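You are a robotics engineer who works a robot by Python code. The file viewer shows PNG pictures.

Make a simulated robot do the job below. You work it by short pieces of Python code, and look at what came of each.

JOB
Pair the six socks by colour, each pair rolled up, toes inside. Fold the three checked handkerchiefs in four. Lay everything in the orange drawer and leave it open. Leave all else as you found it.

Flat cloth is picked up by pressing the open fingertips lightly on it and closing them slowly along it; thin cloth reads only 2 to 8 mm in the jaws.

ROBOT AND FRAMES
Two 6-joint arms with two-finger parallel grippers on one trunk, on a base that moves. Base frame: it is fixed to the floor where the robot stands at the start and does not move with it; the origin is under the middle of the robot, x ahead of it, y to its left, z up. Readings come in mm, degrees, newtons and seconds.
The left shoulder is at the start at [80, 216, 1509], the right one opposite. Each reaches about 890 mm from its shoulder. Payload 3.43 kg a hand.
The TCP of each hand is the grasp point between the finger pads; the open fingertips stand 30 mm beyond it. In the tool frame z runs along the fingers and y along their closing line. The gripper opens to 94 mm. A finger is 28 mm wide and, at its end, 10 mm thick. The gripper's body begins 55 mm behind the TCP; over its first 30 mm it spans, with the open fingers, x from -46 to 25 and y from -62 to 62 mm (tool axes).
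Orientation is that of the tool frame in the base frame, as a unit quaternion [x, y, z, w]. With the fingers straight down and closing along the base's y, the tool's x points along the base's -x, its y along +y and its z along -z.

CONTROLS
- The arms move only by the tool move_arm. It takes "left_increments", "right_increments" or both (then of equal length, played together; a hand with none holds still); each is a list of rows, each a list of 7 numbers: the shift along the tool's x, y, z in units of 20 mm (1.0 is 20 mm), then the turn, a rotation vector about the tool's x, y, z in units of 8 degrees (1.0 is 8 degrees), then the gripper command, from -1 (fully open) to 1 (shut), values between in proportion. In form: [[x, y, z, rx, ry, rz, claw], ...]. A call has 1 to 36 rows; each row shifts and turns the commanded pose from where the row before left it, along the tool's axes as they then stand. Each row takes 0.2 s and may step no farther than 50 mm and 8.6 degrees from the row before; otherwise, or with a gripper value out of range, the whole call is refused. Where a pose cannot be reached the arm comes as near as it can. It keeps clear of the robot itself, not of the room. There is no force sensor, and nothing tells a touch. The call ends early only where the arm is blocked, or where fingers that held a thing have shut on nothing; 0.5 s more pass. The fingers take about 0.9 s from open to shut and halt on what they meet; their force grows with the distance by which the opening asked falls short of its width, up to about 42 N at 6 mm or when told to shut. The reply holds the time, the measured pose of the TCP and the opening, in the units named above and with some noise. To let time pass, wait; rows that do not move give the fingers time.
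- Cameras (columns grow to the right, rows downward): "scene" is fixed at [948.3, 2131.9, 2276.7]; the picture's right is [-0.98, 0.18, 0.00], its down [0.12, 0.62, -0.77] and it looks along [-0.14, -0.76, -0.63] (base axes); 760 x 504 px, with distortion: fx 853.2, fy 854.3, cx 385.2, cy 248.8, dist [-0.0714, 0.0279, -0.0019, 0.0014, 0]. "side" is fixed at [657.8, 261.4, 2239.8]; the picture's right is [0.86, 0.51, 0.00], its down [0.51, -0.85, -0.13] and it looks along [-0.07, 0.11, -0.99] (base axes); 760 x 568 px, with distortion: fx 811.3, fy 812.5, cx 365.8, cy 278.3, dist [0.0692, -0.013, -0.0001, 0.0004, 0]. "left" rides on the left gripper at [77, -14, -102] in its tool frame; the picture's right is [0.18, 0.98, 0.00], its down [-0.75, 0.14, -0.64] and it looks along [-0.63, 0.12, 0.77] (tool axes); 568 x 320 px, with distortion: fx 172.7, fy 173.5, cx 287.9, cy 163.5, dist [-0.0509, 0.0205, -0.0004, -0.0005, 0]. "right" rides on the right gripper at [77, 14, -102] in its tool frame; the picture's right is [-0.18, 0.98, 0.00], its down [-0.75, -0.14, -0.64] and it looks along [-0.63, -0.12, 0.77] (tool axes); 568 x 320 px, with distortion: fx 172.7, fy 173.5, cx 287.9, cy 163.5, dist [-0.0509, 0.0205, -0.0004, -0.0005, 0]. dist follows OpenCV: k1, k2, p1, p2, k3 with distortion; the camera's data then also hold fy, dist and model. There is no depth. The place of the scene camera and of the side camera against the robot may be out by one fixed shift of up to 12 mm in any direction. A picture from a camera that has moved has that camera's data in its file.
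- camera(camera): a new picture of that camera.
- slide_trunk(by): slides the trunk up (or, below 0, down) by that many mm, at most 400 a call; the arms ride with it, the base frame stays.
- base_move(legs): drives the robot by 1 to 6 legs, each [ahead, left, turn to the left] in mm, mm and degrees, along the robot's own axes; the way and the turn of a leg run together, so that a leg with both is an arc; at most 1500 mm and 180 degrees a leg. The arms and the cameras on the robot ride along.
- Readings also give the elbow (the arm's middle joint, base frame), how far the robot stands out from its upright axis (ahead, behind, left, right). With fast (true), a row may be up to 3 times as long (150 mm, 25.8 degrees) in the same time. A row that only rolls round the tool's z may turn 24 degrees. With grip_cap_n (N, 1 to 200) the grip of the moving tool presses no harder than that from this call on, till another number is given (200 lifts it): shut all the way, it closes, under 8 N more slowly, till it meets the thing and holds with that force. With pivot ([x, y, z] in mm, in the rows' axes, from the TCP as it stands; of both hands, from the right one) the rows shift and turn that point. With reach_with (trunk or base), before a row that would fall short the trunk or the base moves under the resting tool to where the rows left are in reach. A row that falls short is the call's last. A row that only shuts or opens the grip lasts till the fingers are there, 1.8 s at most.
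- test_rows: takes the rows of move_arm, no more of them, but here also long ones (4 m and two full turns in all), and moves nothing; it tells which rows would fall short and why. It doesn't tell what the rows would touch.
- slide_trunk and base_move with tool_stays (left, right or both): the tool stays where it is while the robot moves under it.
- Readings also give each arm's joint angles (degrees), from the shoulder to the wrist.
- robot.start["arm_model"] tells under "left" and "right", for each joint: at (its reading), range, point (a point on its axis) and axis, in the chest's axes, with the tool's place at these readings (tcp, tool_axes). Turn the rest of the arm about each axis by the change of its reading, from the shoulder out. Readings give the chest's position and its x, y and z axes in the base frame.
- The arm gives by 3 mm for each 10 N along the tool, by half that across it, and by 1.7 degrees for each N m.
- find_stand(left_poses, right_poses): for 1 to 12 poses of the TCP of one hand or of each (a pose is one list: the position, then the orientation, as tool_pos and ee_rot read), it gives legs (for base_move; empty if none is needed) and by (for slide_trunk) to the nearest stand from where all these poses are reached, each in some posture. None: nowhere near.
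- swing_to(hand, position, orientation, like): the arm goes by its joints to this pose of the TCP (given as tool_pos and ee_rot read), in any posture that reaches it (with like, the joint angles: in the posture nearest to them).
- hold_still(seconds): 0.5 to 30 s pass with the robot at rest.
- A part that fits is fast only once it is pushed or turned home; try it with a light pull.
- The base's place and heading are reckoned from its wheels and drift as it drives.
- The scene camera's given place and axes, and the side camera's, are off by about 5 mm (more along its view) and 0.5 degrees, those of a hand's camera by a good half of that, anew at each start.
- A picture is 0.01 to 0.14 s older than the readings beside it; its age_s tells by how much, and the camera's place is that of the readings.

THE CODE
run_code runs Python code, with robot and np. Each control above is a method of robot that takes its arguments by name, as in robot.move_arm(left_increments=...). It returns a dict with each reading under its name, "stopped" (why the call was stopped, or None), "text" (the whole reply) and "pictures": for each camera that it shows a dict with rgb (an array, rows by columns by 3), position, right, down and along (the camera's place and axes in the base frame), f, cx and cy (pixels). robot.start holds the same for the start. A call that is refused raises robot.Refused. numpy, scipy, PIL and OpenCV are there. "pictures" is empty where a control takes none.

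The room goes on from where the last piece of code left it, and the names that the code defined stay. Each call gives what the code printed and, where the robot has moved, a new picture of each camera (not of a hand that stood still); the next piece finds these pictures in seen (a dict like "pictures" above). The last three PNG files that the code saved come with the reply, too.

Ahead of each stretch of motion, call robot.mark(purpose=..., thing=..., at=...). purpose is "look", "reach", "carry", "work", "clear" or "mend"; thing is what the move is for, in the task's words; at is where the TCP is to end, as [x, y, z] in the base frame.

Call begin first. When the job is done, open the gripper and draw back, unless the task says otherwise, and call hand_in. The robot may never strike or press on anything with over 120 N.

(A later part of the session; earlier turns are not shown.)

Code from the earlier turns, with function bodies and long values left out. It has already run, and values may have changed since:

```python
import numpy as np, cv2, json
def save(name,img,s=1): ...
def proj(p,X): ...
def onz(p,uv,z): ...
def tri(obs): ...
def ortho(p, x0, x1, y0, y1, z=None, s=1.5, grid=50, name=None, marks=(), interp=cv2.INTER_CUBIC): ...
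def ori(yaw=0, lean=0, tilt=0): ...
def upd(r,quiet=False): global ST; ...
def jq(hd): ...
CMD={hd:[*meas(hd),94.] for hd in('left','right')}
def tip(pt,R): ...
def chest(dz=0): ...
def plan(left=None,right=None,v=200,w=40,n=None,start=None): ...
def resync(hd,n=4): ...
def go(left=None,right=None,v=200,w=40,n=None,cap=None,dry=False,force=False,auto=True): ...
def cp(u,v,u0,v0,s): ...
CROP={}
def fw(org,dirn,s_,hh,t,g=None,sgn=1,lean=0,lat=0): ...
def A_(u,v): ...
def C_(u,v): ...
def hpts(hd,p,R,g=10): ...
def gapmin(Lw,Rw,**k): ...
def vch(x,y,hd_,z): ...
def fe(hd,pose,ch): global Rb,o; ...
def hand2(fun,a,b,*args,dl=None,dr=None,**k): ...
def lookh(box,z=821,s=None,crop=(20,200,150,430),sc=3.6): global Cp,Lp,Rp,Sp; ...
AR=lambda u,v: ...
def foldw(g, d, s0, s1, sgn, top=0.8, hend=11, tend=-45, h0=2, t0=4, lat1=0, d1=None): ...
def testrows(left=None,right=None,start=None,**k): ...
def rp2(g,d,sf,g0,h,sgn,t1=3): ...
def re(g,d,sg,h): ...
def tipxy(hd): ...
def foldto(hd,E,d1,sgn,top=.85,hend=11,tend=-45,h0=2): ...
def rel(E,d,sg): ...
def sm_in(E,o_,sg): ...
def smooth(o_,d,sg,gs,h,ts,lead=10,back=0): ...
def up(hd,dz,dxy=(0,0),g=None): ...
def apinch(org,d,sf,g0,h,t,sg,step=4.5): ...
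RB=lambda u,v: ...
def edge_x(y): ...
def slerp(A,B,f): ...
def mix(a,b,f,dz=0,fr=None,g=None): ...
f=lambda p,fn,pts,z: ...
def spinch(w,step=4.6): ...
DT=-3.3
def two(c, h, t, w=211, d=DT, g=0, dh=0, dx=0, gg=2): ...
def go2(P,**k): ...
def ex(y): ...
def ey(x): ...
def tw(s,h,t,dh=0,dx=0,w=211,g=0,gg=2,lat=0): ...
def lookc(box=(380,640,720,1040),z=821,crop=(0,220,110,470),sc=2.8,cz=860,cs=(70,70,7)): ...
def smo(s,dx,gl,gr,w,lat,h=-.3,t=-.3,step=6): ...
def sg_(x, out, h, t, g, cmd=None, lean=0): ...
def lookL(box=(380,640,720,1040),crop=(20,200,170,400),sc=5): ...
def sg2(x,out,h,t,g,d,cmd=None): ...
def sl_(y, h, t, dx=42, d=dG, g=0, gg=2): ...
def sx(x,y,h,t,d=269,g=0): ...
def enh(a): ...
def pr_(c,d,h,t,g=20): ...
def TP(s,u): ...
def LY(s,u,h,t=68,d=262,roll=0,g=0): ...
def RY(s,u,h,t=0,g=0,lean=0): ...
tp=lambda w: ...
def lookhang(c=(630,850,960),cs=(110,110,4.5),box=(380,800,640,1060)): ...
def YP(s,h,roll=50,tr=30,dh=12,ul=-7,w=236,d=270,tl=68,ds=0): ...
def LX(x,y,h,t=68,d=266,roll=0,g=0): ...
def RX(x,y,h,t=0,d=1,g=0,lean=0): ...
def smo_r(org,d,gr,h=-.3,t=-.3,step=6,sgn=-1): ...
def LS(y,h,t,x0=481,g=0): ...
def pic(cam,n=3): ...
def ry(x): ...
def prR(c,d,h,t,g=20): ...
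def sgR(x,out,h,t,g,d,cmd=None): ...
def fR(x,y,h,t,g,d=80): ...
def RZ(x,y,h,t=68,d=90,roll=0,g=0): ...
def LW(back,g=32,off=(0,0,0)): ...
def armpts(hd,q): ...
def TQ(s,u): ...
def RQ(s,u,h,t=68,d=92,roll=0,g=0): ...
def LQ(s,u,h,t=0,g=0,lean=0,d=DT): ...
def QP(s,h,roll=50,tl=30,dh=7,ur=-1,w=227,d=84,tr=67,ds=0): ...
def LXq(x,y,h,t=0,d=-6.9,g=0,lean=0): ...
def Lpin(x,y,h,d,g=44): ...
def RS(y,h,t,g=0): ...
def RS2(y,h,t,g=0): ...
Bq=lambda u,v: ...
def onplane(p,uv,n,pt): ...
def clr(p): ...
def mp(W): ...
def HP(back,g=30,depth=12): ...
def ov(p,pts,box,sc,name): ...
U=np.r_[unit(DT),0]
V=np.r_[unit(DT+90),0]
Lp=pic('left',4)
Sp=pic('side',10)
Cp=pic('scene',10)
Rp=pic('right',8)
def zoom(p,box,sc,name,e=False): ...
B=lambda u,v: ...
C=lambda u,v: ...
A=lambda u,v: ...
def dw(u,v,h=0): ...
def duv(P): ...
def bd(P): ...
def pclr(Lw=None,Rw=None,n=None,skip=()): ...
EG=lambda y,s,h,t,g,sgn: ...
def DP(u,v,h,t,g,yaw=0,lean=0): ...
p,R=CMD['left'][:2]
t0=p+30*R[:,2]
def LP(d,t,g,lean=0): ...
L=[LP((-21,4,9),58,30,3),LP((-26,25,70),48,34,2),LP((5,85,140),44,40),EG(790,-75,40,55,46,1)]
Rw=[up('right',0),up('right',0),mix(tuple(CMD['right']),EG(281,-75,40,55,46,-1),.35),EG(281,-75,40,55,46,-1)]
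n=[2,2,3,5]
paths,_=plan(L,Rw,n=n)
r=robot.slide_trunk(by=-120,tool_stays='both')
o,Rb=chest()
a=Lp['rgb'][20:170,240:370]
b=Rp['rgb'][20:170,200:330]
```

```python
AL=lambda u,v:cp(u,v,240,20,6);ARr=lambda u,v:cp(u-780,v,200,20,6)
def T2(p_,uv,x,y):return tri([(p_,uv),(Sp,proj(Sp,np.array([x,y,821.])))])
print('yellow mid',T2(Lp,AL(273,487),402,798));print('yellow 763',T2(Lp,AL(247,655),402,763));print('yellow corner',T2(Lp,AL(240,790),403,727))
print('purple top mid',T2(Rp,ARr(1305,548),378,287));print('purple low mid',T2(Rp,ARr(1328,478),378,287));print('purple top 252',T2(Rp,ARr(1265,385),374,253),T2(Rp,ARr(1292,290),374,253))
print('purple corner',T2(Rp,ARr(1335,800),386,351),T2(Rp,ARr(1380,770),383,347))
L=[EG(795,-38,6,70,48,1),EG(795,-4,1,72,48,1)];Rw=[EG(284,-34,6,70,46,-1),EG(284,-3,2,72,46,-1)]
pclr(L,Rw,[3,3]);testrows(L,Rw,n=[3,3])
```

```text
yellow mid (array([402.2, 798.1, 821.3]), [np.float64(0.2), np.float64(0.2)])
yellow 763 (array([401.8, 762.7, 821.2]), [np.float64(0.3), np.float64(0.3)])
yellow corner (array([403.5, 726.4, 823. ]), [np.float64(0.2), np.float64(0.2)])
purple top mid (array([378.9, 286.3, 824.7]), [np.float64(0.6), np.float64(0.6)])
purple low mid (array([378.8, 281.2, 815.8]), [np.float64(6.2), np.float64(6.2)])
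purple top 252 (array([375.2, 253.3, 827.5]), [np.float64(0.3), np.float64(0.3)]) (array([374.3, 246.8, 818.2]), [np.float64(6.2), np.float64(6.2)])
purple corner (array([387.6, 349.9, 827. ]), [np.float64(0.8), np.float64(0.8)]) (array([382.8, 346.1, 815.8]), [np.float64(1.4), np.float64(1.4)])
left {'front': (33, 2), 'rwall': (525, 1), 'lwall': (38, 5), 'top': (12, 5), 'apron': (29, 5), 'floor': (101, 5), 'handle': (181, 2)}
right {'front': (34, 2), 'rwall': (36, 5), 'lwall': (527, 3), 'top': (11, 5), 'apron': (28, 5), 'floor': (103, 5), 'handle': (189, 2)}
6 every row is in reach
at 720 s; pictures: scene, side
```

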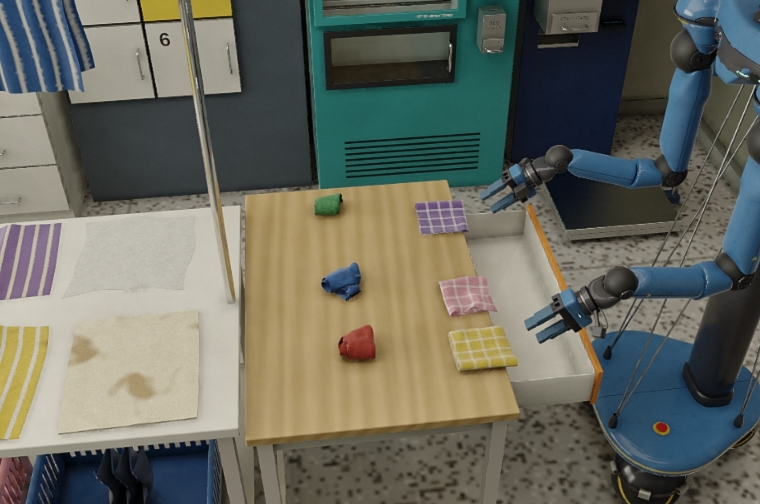

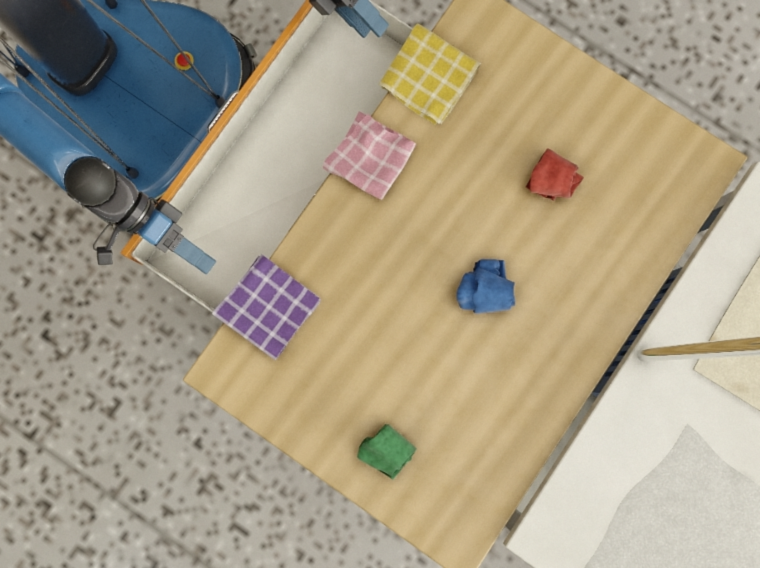

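```python
EG=lambda y,s,h,t,g,sgn,d=DT:fw((ex(y-6.3)+1.5,y),d,s,h,t,g,sgn)
L=[EG(795,-38,8,70,46,1,-1),EG(795,-5,3,72,46,1,-1)];Rw=[EG(283,-34,8,70,46,-1,-6.5),EG(283,-4,3,72,46,-1,-6.5)]
robot.mark(purpose='reach',thing='yellow and purple checked handkerchiefs',at=Rw[-1][0].round().tolist())
r=go(L,Rw,n=[3,3],auto=False)
r=go([up('left',0,g=12),up('left',0,g=0)],[up('right',0,g=12),up('right',0,g=0)],n=[2,1],auto=False)
lookh((140,560,160,900),z=821,crop=(0,220,130,450),sc=3)
```

```text
left rows 6 err 0.3@4 qmin [   8.   -8.   87.   12.  -41. -113.] qmax [  10.   -1.  108.   22.  -16. -104.] dq 11.0 elbowz 950
right rows 6 err 0.3@3 qmin [  2.  -9.  88.  -7. -40. -94.] qmax [  4.  -2. 109.   3. -15. -83.] dq 11.0 elbowz 950
  left t 721.9 [395.5 796.  833.7] dev [-0.2  0.4  1.4] rot 0.3 open 46.8 q [   8.   -1.   87.   21.  -16. -112.] chest z 1314.4
  right t 721.9 [367.2 286.2 832.7] dev [-0.5 -0.5  0.4] rot 0.2 open 47.2 q [  2.  -2.  88.  -6. -14. -84.] chest z 1314.4
left rows 3 err 0.0@0 qmin [   8.   -0.   87.   22.  -16. -113.] qmax [   8.   -0.   87.   22.  -16. -113.] dq 0.0 elbowz 952
right rows 3 err 0.0@0 qmin [  2.  -2.  88.  -7. -15. -83.] qmax [  2.  -2.  88.  -7. -15. -83.] dq 0.0 elbowz 951
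  left t 728.2 [395.8 795.9 833.5] dev [0.1 0.3 1.2] rot 0.3 open 2.9 q [   8.   -1.   87.   22.  -16. -112.] chest z 1314.4
  right t 728.2 [367.5 286.1 832.8] dev [-0.2 -0.6  0.5] rot 0.2 open 3.1 q [  2.  -2.  88.  -6. -14. -84.] chest z 1314.4
at 728 s; pictures: scene, right, left, side, a.png, b.png, c.png
```

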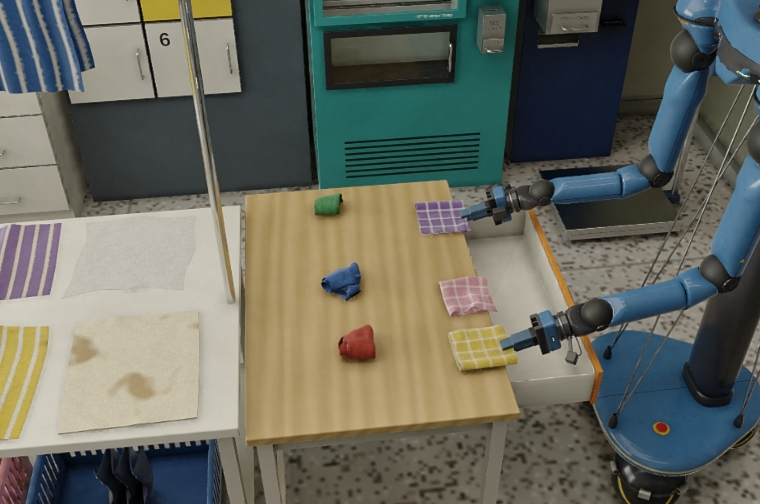

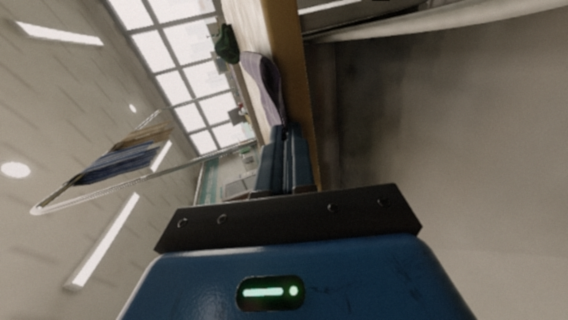

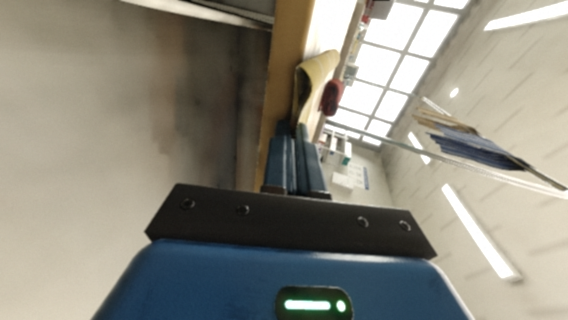

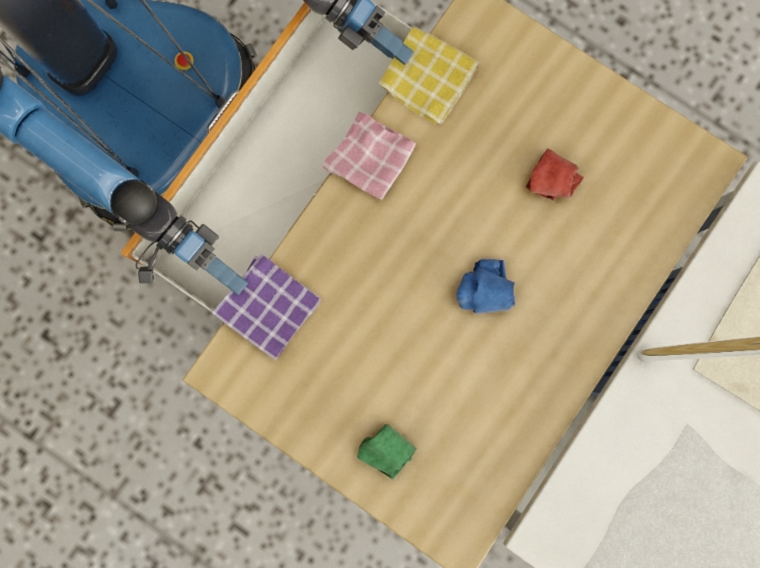

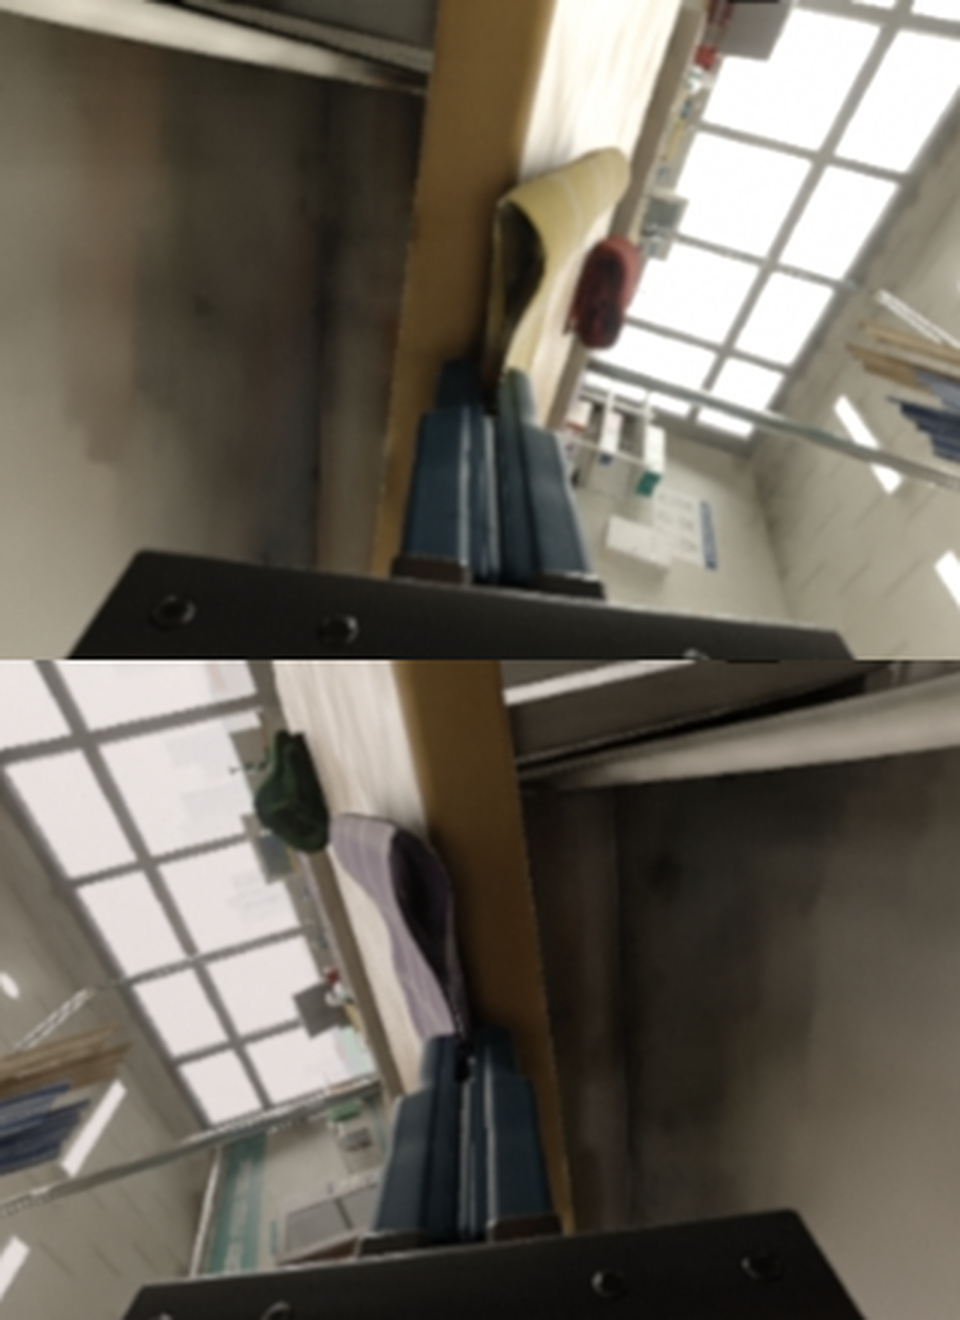

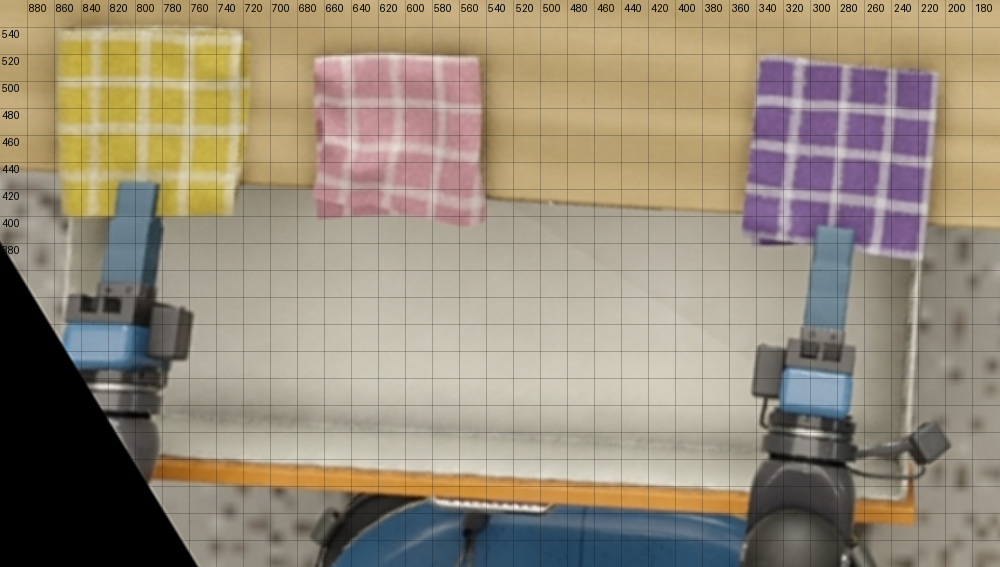

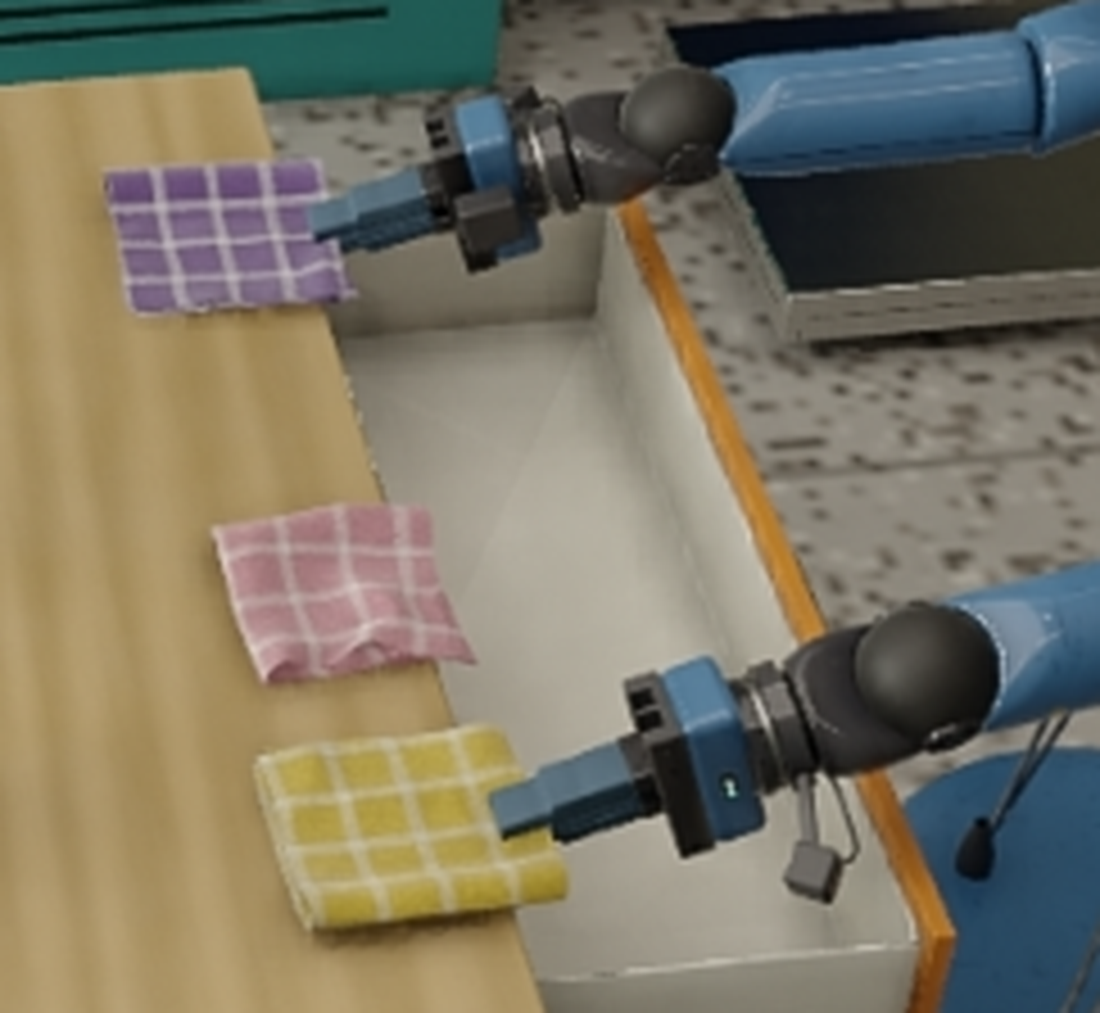

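```python
Rw=[EG(284,-22,26,64,0,-1,-6.5),EG(296,-55,68,45,0,-1,-6.5),DP(132,92,212,-28,0,78),DP(126,85,195,-22,0,38),DP(125,62,160,-22,0,0)]
n=[2,3,3,5,5]
pclr(None,Rw,n);testrows(None,Rw,n=n);go(None,Rw,n=n,dry=True)
print(gapmin([up('left',0)]*5,Rw,n=n))
```

```text
right {'front': (55, 0), 'rwall': (49, 0), 'lwall': (476, 14), 'top': (15, 0), 'apron': (39, 0), 'floor': (119, 0), 'handle': (193, 0)}
19 every row is in reach
right rows 19 err 0.0@0 qmin [ -10.   -3.   88.  -23. -111.  -87.] qmax [  2.  22. 116.  -3. -23.   0.] dq 13.0 elbowz 951
[396. 398. 398. 394. 392. 382. 372. 365. 356. 347. 339. 332. 326. 323. 322. 326. 333. 341. 343.]
at 728 s; pictures: scene, side
```

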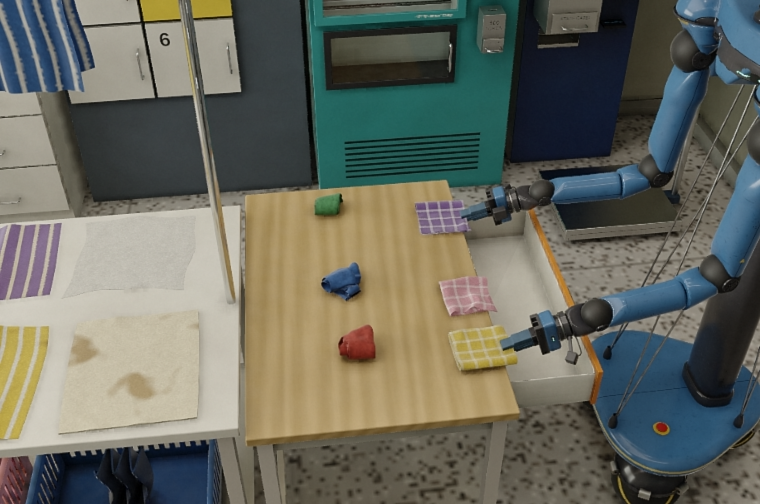

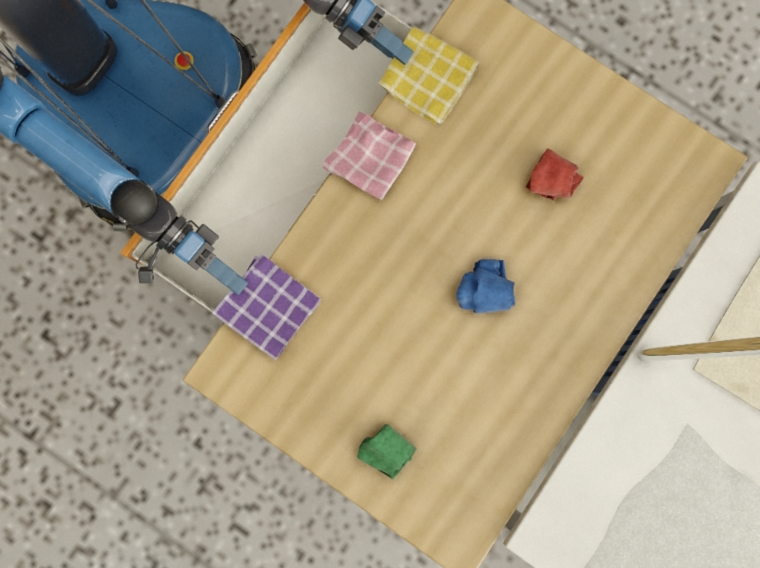

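```python
robot.mark(purpose='carry',thing='purple checked handkerchief',at=DP(125,130,12,-25,0)[0].round().tolist())
r=go(None,Rw,n=n);print(r['stopped'])
def lookd(v0,v1,z=690,crop=(0,220,130,450),sc=3,cs=7):
    global Lp,Rp,Sp,Cp
    Lp=pic('left',4);Rp=pic('right',4);Sp=pic('side',4);Cp=pic('scene',4)
    a,b,c,d=crop;save('a.png',np.vstack([Lp['rgb'][a:b,c:d],Rp['rgb'][a:b,c:d]]),sc);CROP['a']=(c,a,sc);CROP['h']=(b-a)*sc
    box=(150,470,int(237+v0-20)//10*10,int(237+v1+20)//10*10);ortho(Sp,*box,z=z,s=min(3.2,1300/(box[3]-box[2])),grid=20,name='b.png')
    uv=proj(Cp,np.array([dw(u,v,h) for u in(-20,250) for v in(v0,v1) for h in(0,200)]));u0,w0=np.maximum(uv.min(0),0).astype(int);u1,w1=uv.max(0).astype(int)
    cr=Cp['rgb'][w0:w1,u0:u1];s_=1100/max(cr.shape[:2]);save('c.png',cr,s_);CROP['c']=(u0,w0,s_)
lookd(0,250)
```

```text
right rows 19 err 0.0@0 qmin [ -10.   -3.   88.  -23. -111.  -87.] qmax [  2.  22. 116.  -3. -23.   0.] dq 13.0 elbowz 951
  right t 732.5 [306.9 302.6 874.8] dev [-0.6 -0.3  1. ] rot 0.2 open 2.4 q [  -8.   22.   88.  -24. -112.    0.] chest z 1314.4
None
at 733 s; pictures: scene, right, side, a.png, b.png, c.png
```

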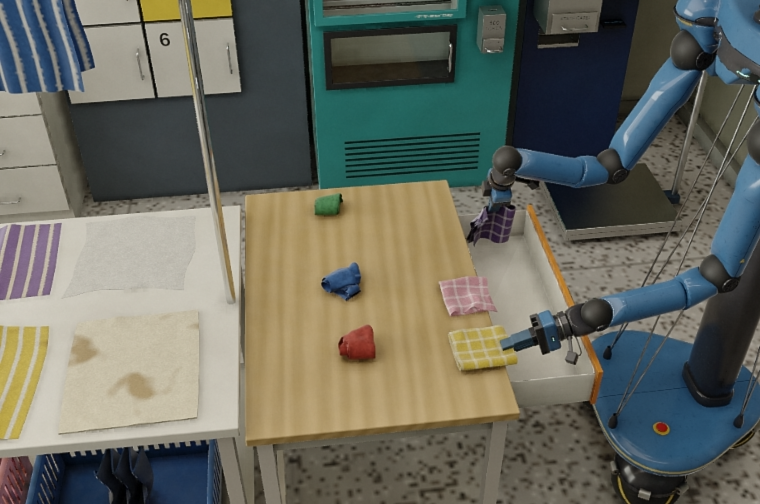

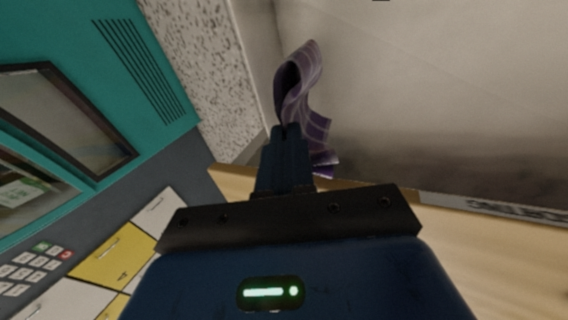

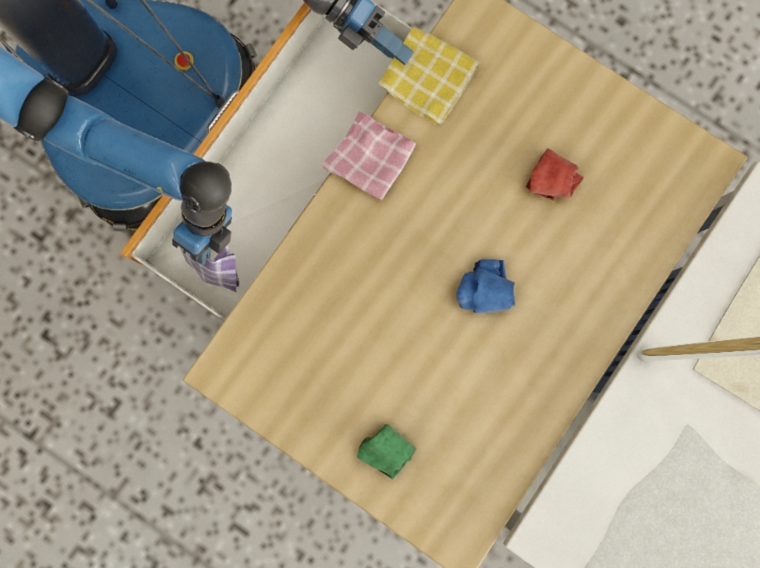

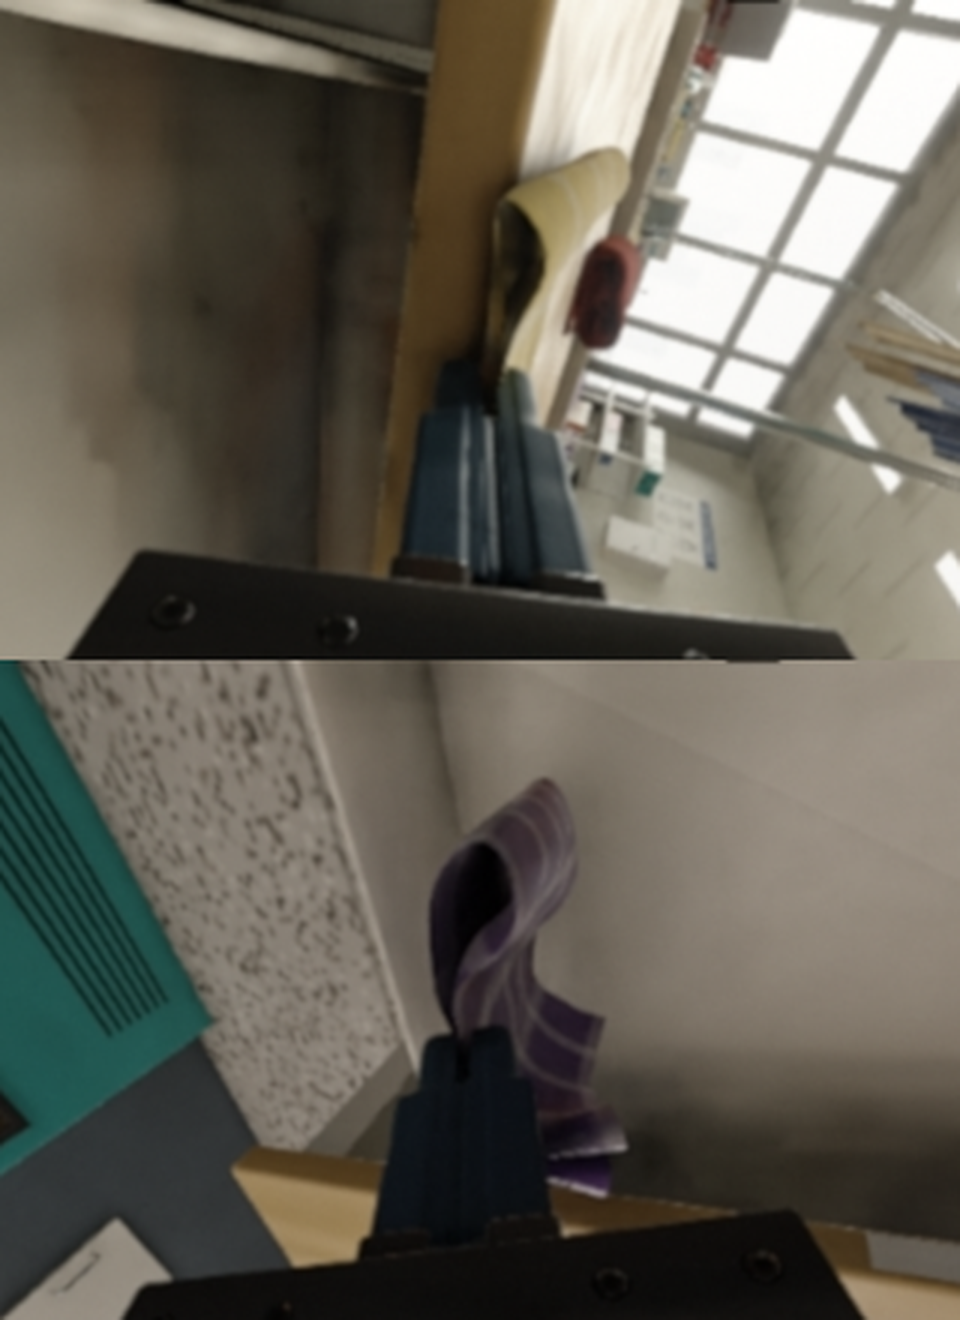

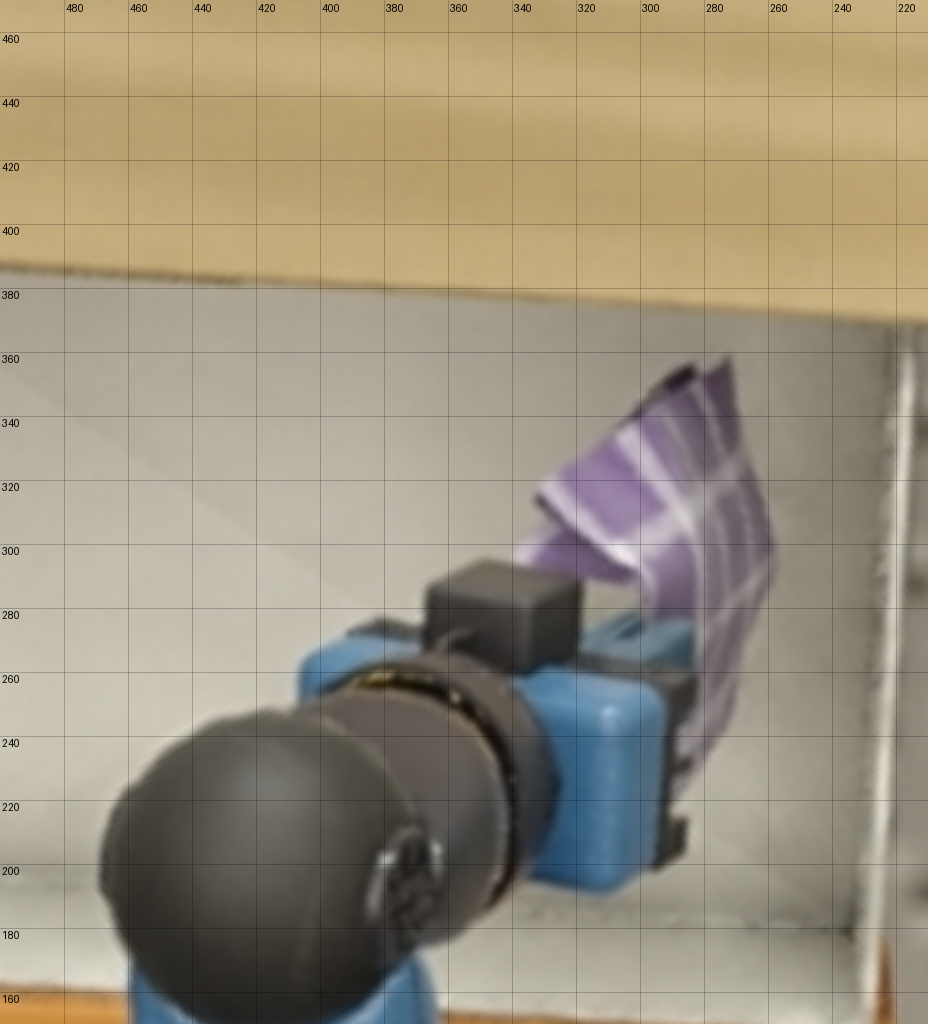

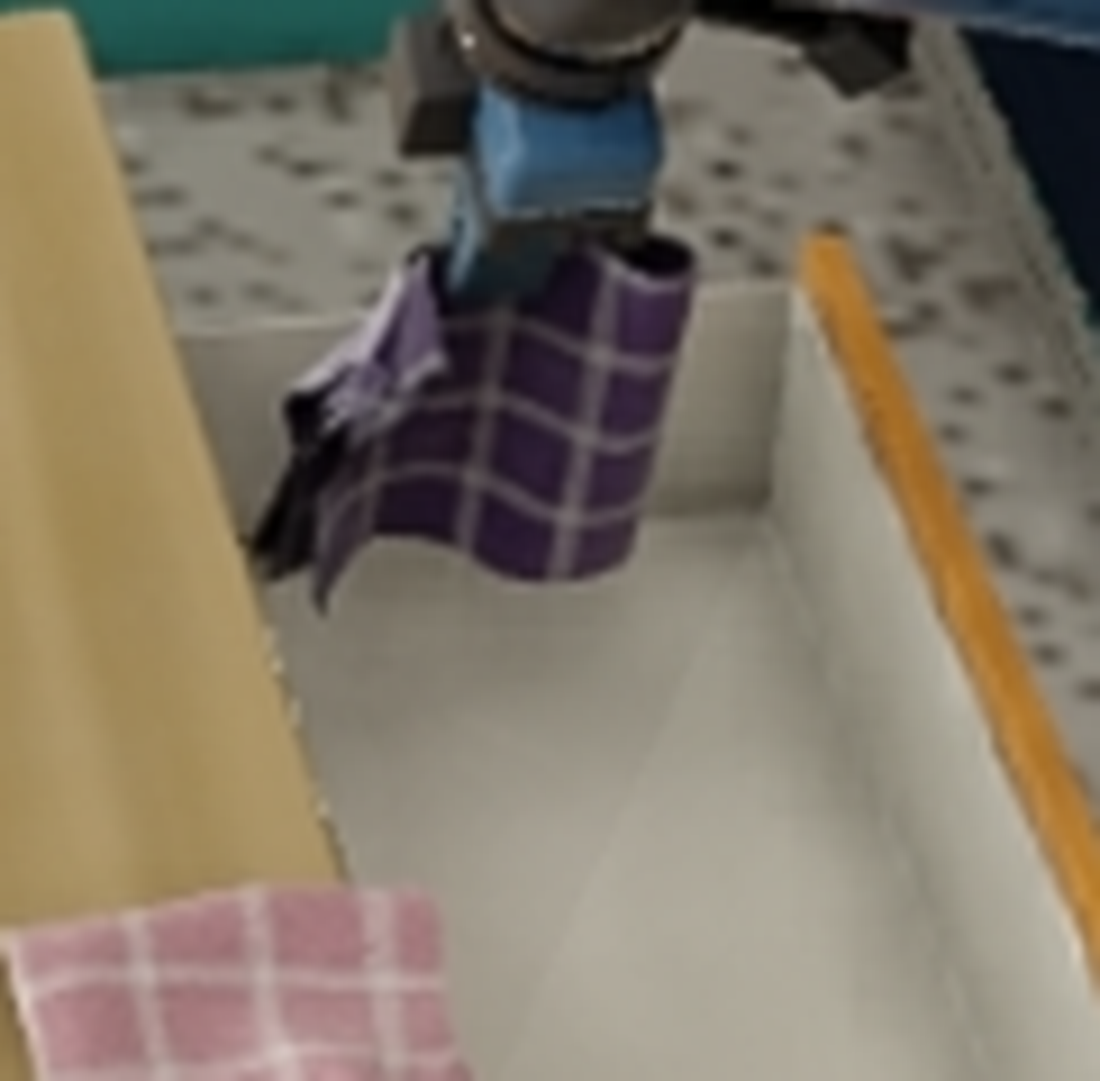

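```python
def show(nm,obs):X,e=tri(obs);print(nm,duv(X).round()[0],np.round(e,1))
show('low layer bottom far corner',[(Rp,AR(603,1018)),(Cp,C_(322,612))])
show('near bottom (fold)',[(Rp,AR(548,780)),(Cp,C_(600,572))])
show('top far corner a',[(Rp,AR(627,1148)),(Cp,C_(443,368))])
show('top far corner a/side',[(Rp,AR(627,1148)),(Sp,proj(Sp,np.array([297,339,690.])))])
show('top far corner b/side',[(Rp,AR(605,1195)),(Sp,proj(Sp,np.array([315,333,690.])))])
show('top layer bottom far',[(Sp,proj(Sp,np.array([359,272,690.]))),(Cp,C_(250,545))])
show('top layer bottom far2',[(Sp,proj(Sp,np.array([355,283,690.]))),(Cp,C_(270,578))])
show('mid bottom',[(Sp,proj(Sp,np.array([298,257,690.]))),(Cp,C_(400,535))])
show('top near',[(Rp,AR(480,842)),(Cp,C_(690,262))])
print(duv(tp(CMD['right'])))
```

```text
low layer bottom far corner [168.  76.  40.] [2.5 2.5]
near bottom (fold) [69. 52. 25.] [0.4 0.4]
top far corner a [145. 109. 161.] [3.1 3.1]
top far corner a/side [149. 104. 159.] [2. 2.]
top far corner b/side [167.  99. 163.] [1.3 1.3]
top layer bottom far [184.  45.  42.] [1.4 1.4]
top layer bottom far2 [179.  56.  37.] [1. 1.]
mid bottom [126.  27.  27.] [2.6 2.6]
top near [ 62.  82. 172.] [2.3 2.3]
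[[125.  62. 160.]]
at 733 s; pictures: none, as the robot has not moved
```

```python
Rw=[DP(124,44,140,-22,0),DP(124,62,128,-24,0),DP(124,88,112,-28,0),DP(124,114,88,-32,0),DP(124,134,60,-34,0),DP(124,147,34,-30,0),DP(124,154,14,-26,0)]
n=[2,2,2,2,2,2,2]
pclr(None,Rw,n);testrows(None,Rw,n=n)
r=go(None,Rw,n=n);print(r['stopped'])
lookd(0,250)
```

```text
right {'front': (24, 13), 'rwall': (61, 2), 'lwall': (346, 11), 'top': (49, 10), 'apron': (66, 10), 'floor': (9, 13), 'handle': (83, 13)}
14 every row is in reach
right rows 14 err 0.3@1 qmin [ -21.   21.   50.  -32. -110.   -1.] qmax [ -6.  28.  87. -23. -88.  24.] dq 5.0 elbowz 988
  right t 736.6 [311.5 396.4 727.5] dev [-0.4 -0.3  0.5] rot 0.2 open 2.4 q [-20.  28.  51. -24. -88.  23.] chest z 1314.4
None
at 737 s; pictures: scene, right, side, a.png, b.png, c.png
```

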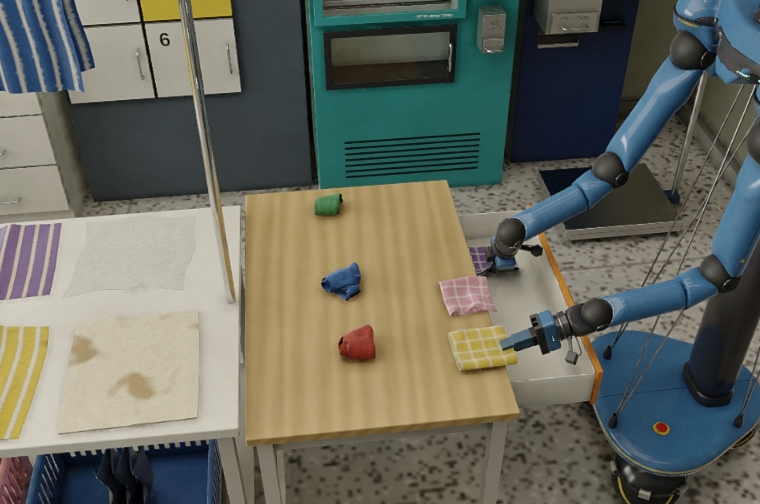

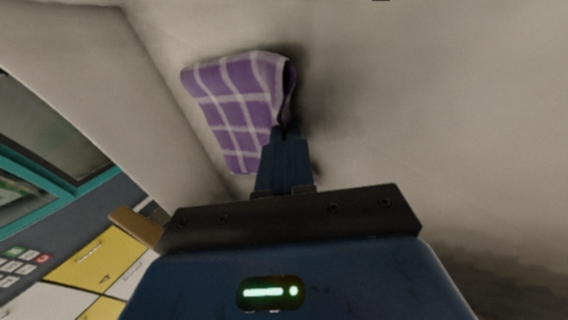

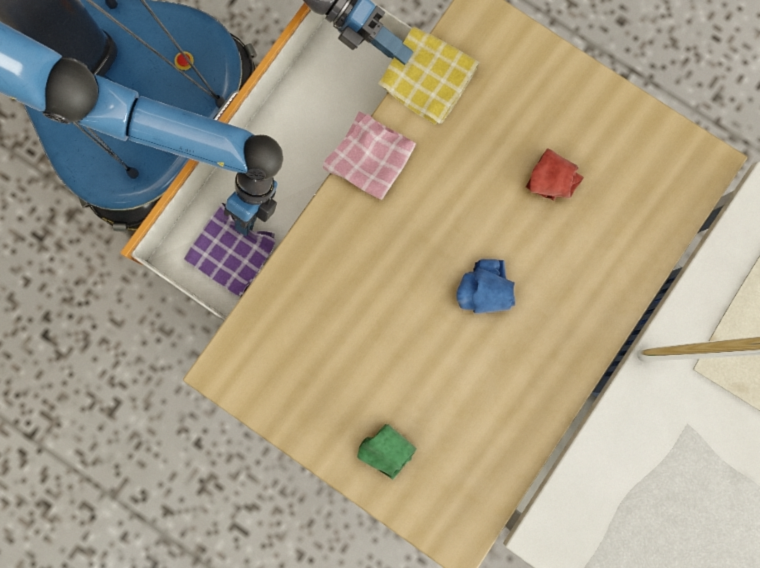

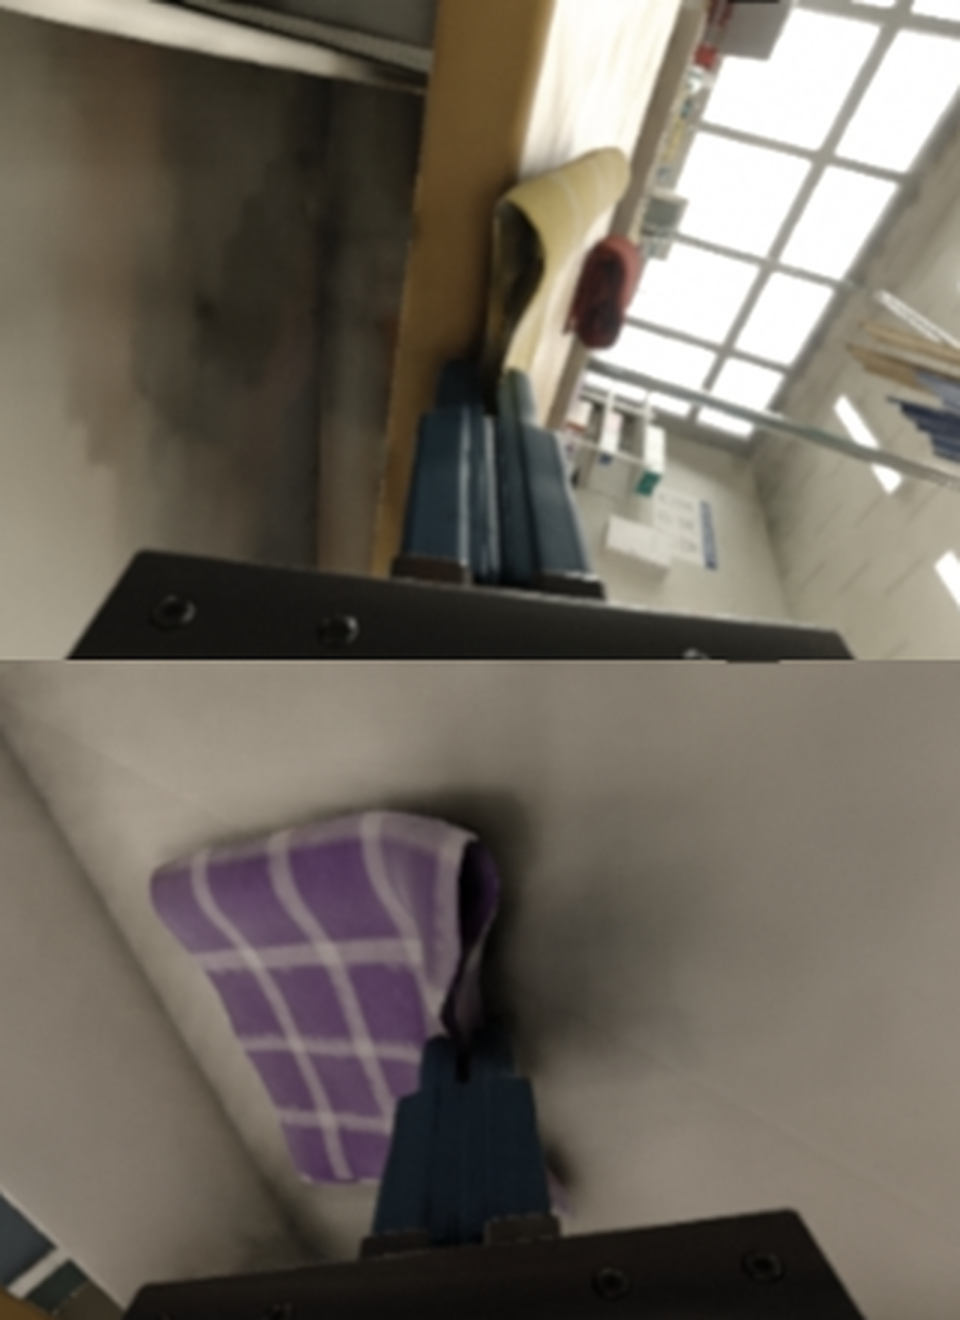

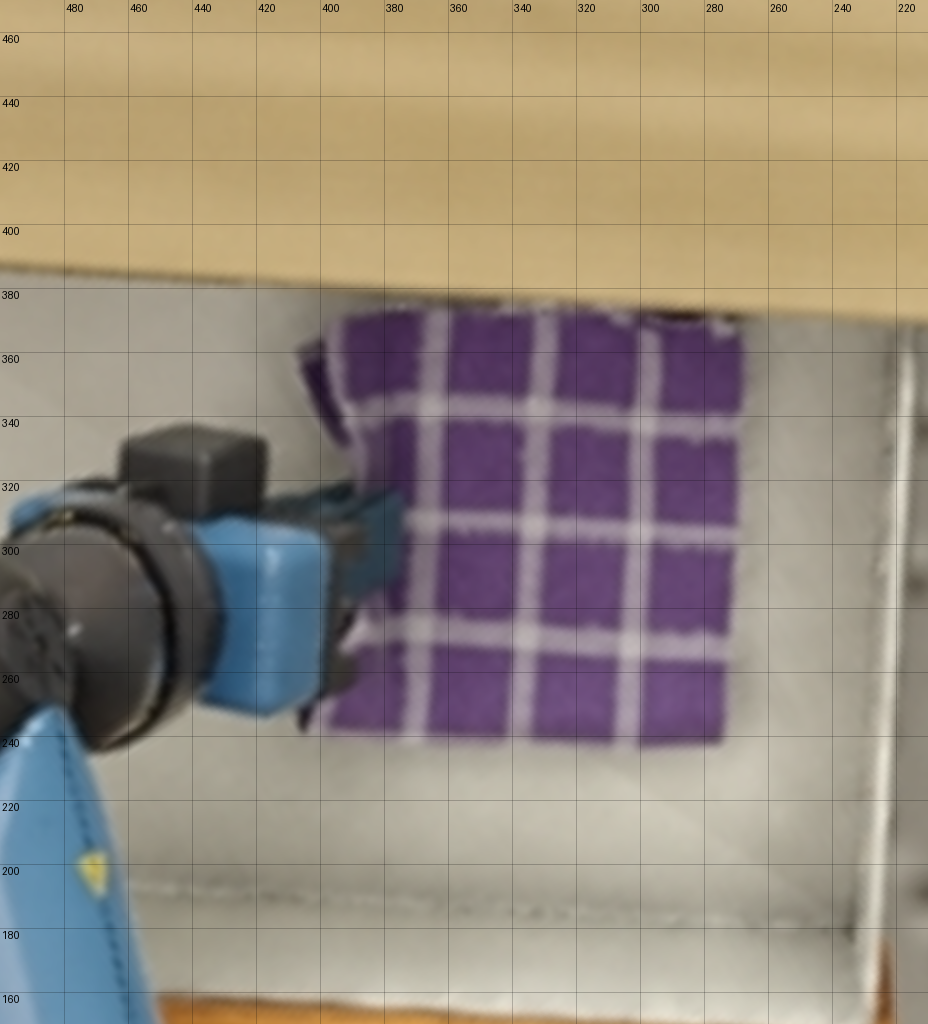

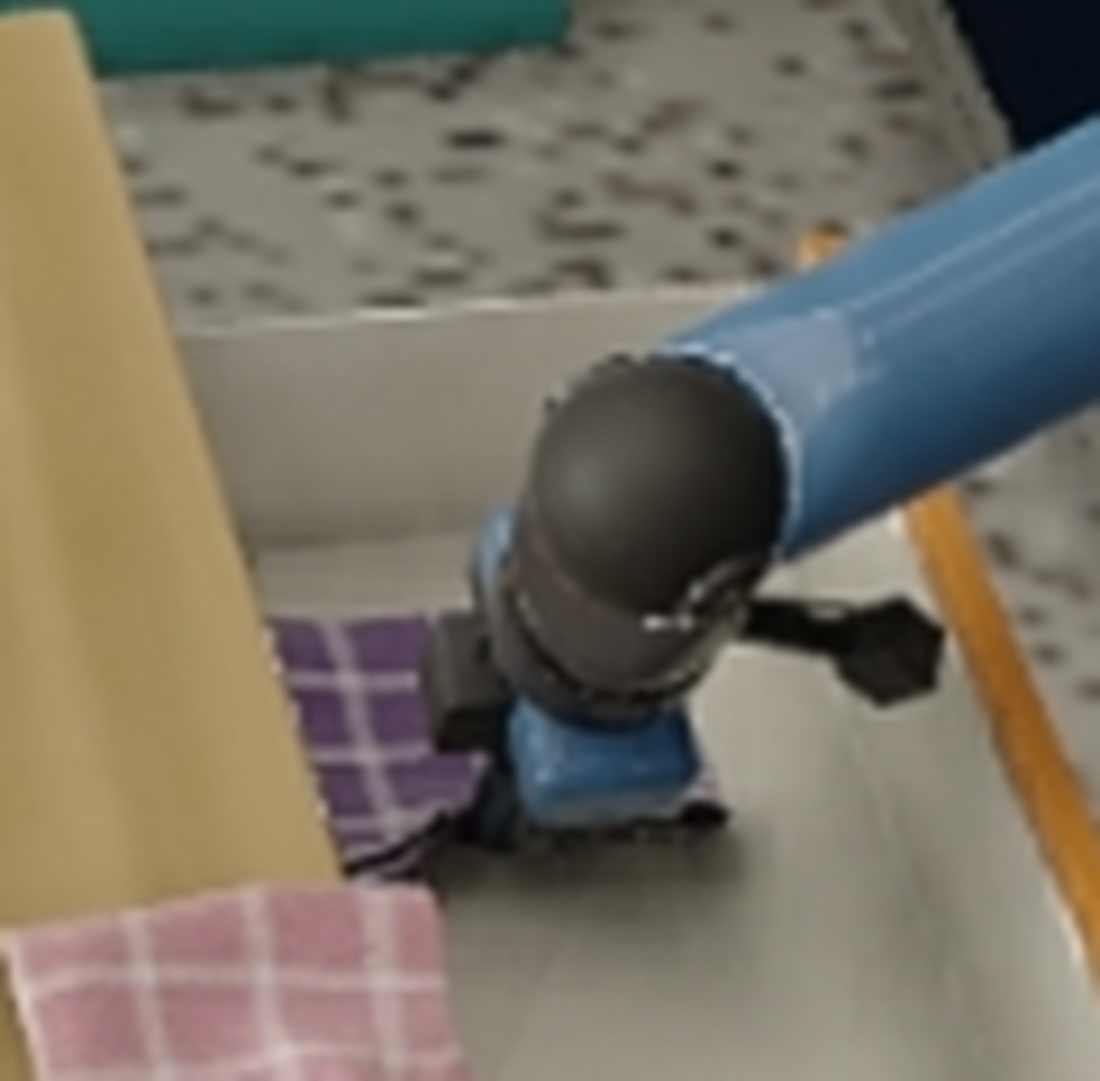

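```python
SO=lambda x,y,z=690:(Sp,proj(Sp,np.array([x,y,float(z)])))
show('a',[(Rp,AR(254,963)),SO(268,303.5)]);show('b',[(Rp,AR(326,957)),SO(270,335.5)]);show('c',[(Rp,AR(291,1049)),SO(305,301)]);show('d',[(Rp,AR(360,1053)),SO(306,333.5)]);show('e',[(Rp,AR(323,1120)),SO(338,299)])
Rw=[DP(124,155,17,-22,32),DP(124,158,25,-15,42),DP(124,166,60,-8,44),DP(120,180,150,-4,46,0,8)]
pclr(None,Rw,[2,2,2,3]);testrows(None,Rw,n=[2,2,2,3])
```

```text
a [90. 73.  9.] [3.3 3.3]
b [ 89. 105.   8.] [2.9 2.9]
c [125.  72.   8.] [1.6 1.6]
d [124. 105.   8.] [2. 2.]
e [158.  72.   9.] [1.8 1.8]
right {'front': (24, 0), 'rwall': (124, 3), 'lwall': (359, 0), 'top': (49, 4), 'apron': (66, 4), 'floor': (7, 1), 'handle': (86, 0)}
9 every row is in reach
at 737 s; pictures: scene, side
```

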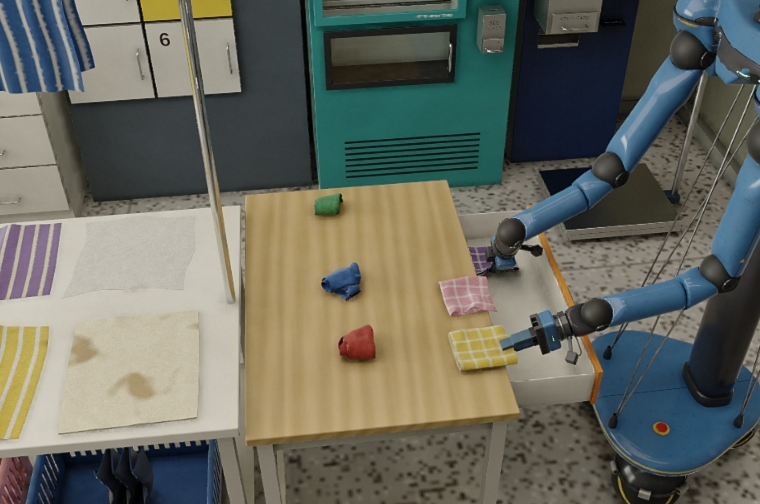

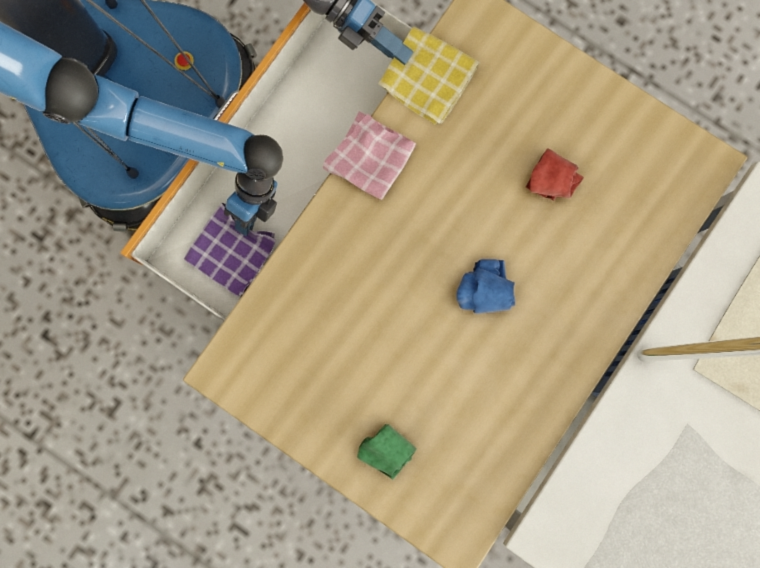

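```python
robot.mark(purpose='clear',thing='purple checked handkerchief',at=Rw[-1][0].round().tolist())
r=go(right=[up('right',0,g=13)],n=[1],auto=False)
r=go(None,Rw,n=[2,2,2,3]);print(r['stopped'])
lookd(0,250)
```

```text
right rows 1 err 0.0@0 qmin [-20.  28.  50. -24. -88.  23.] qmax [-20.  28.  50. -24. -88.  23.] dq 0 elbowz 1012
  right t 737.3 [311.4 396.4 727.8] dev [-0.5 -0.3  0.8] rot 0.4 open 13.3 q [-20.  28.  51. -24. -88.  23.] chest z 1314.4
right rows 9 err 0.2@1 qmin [ -19.   18.   52.  -23. -106.   13.] qmax [-14.  27.  95.  -6. -88.  22.] dq 9.0 elbowz 981
  right t 739.5 [304.  411.7 867.3] dev [-0.6 -0.4  1.7] rot 0.4 open 45.1 q [ -14.   18.   95.   -6. -106.   12.] chest z 1314.4
None
at 740 s; pictures: scene, right, side, a.png, b.png, c.png
```

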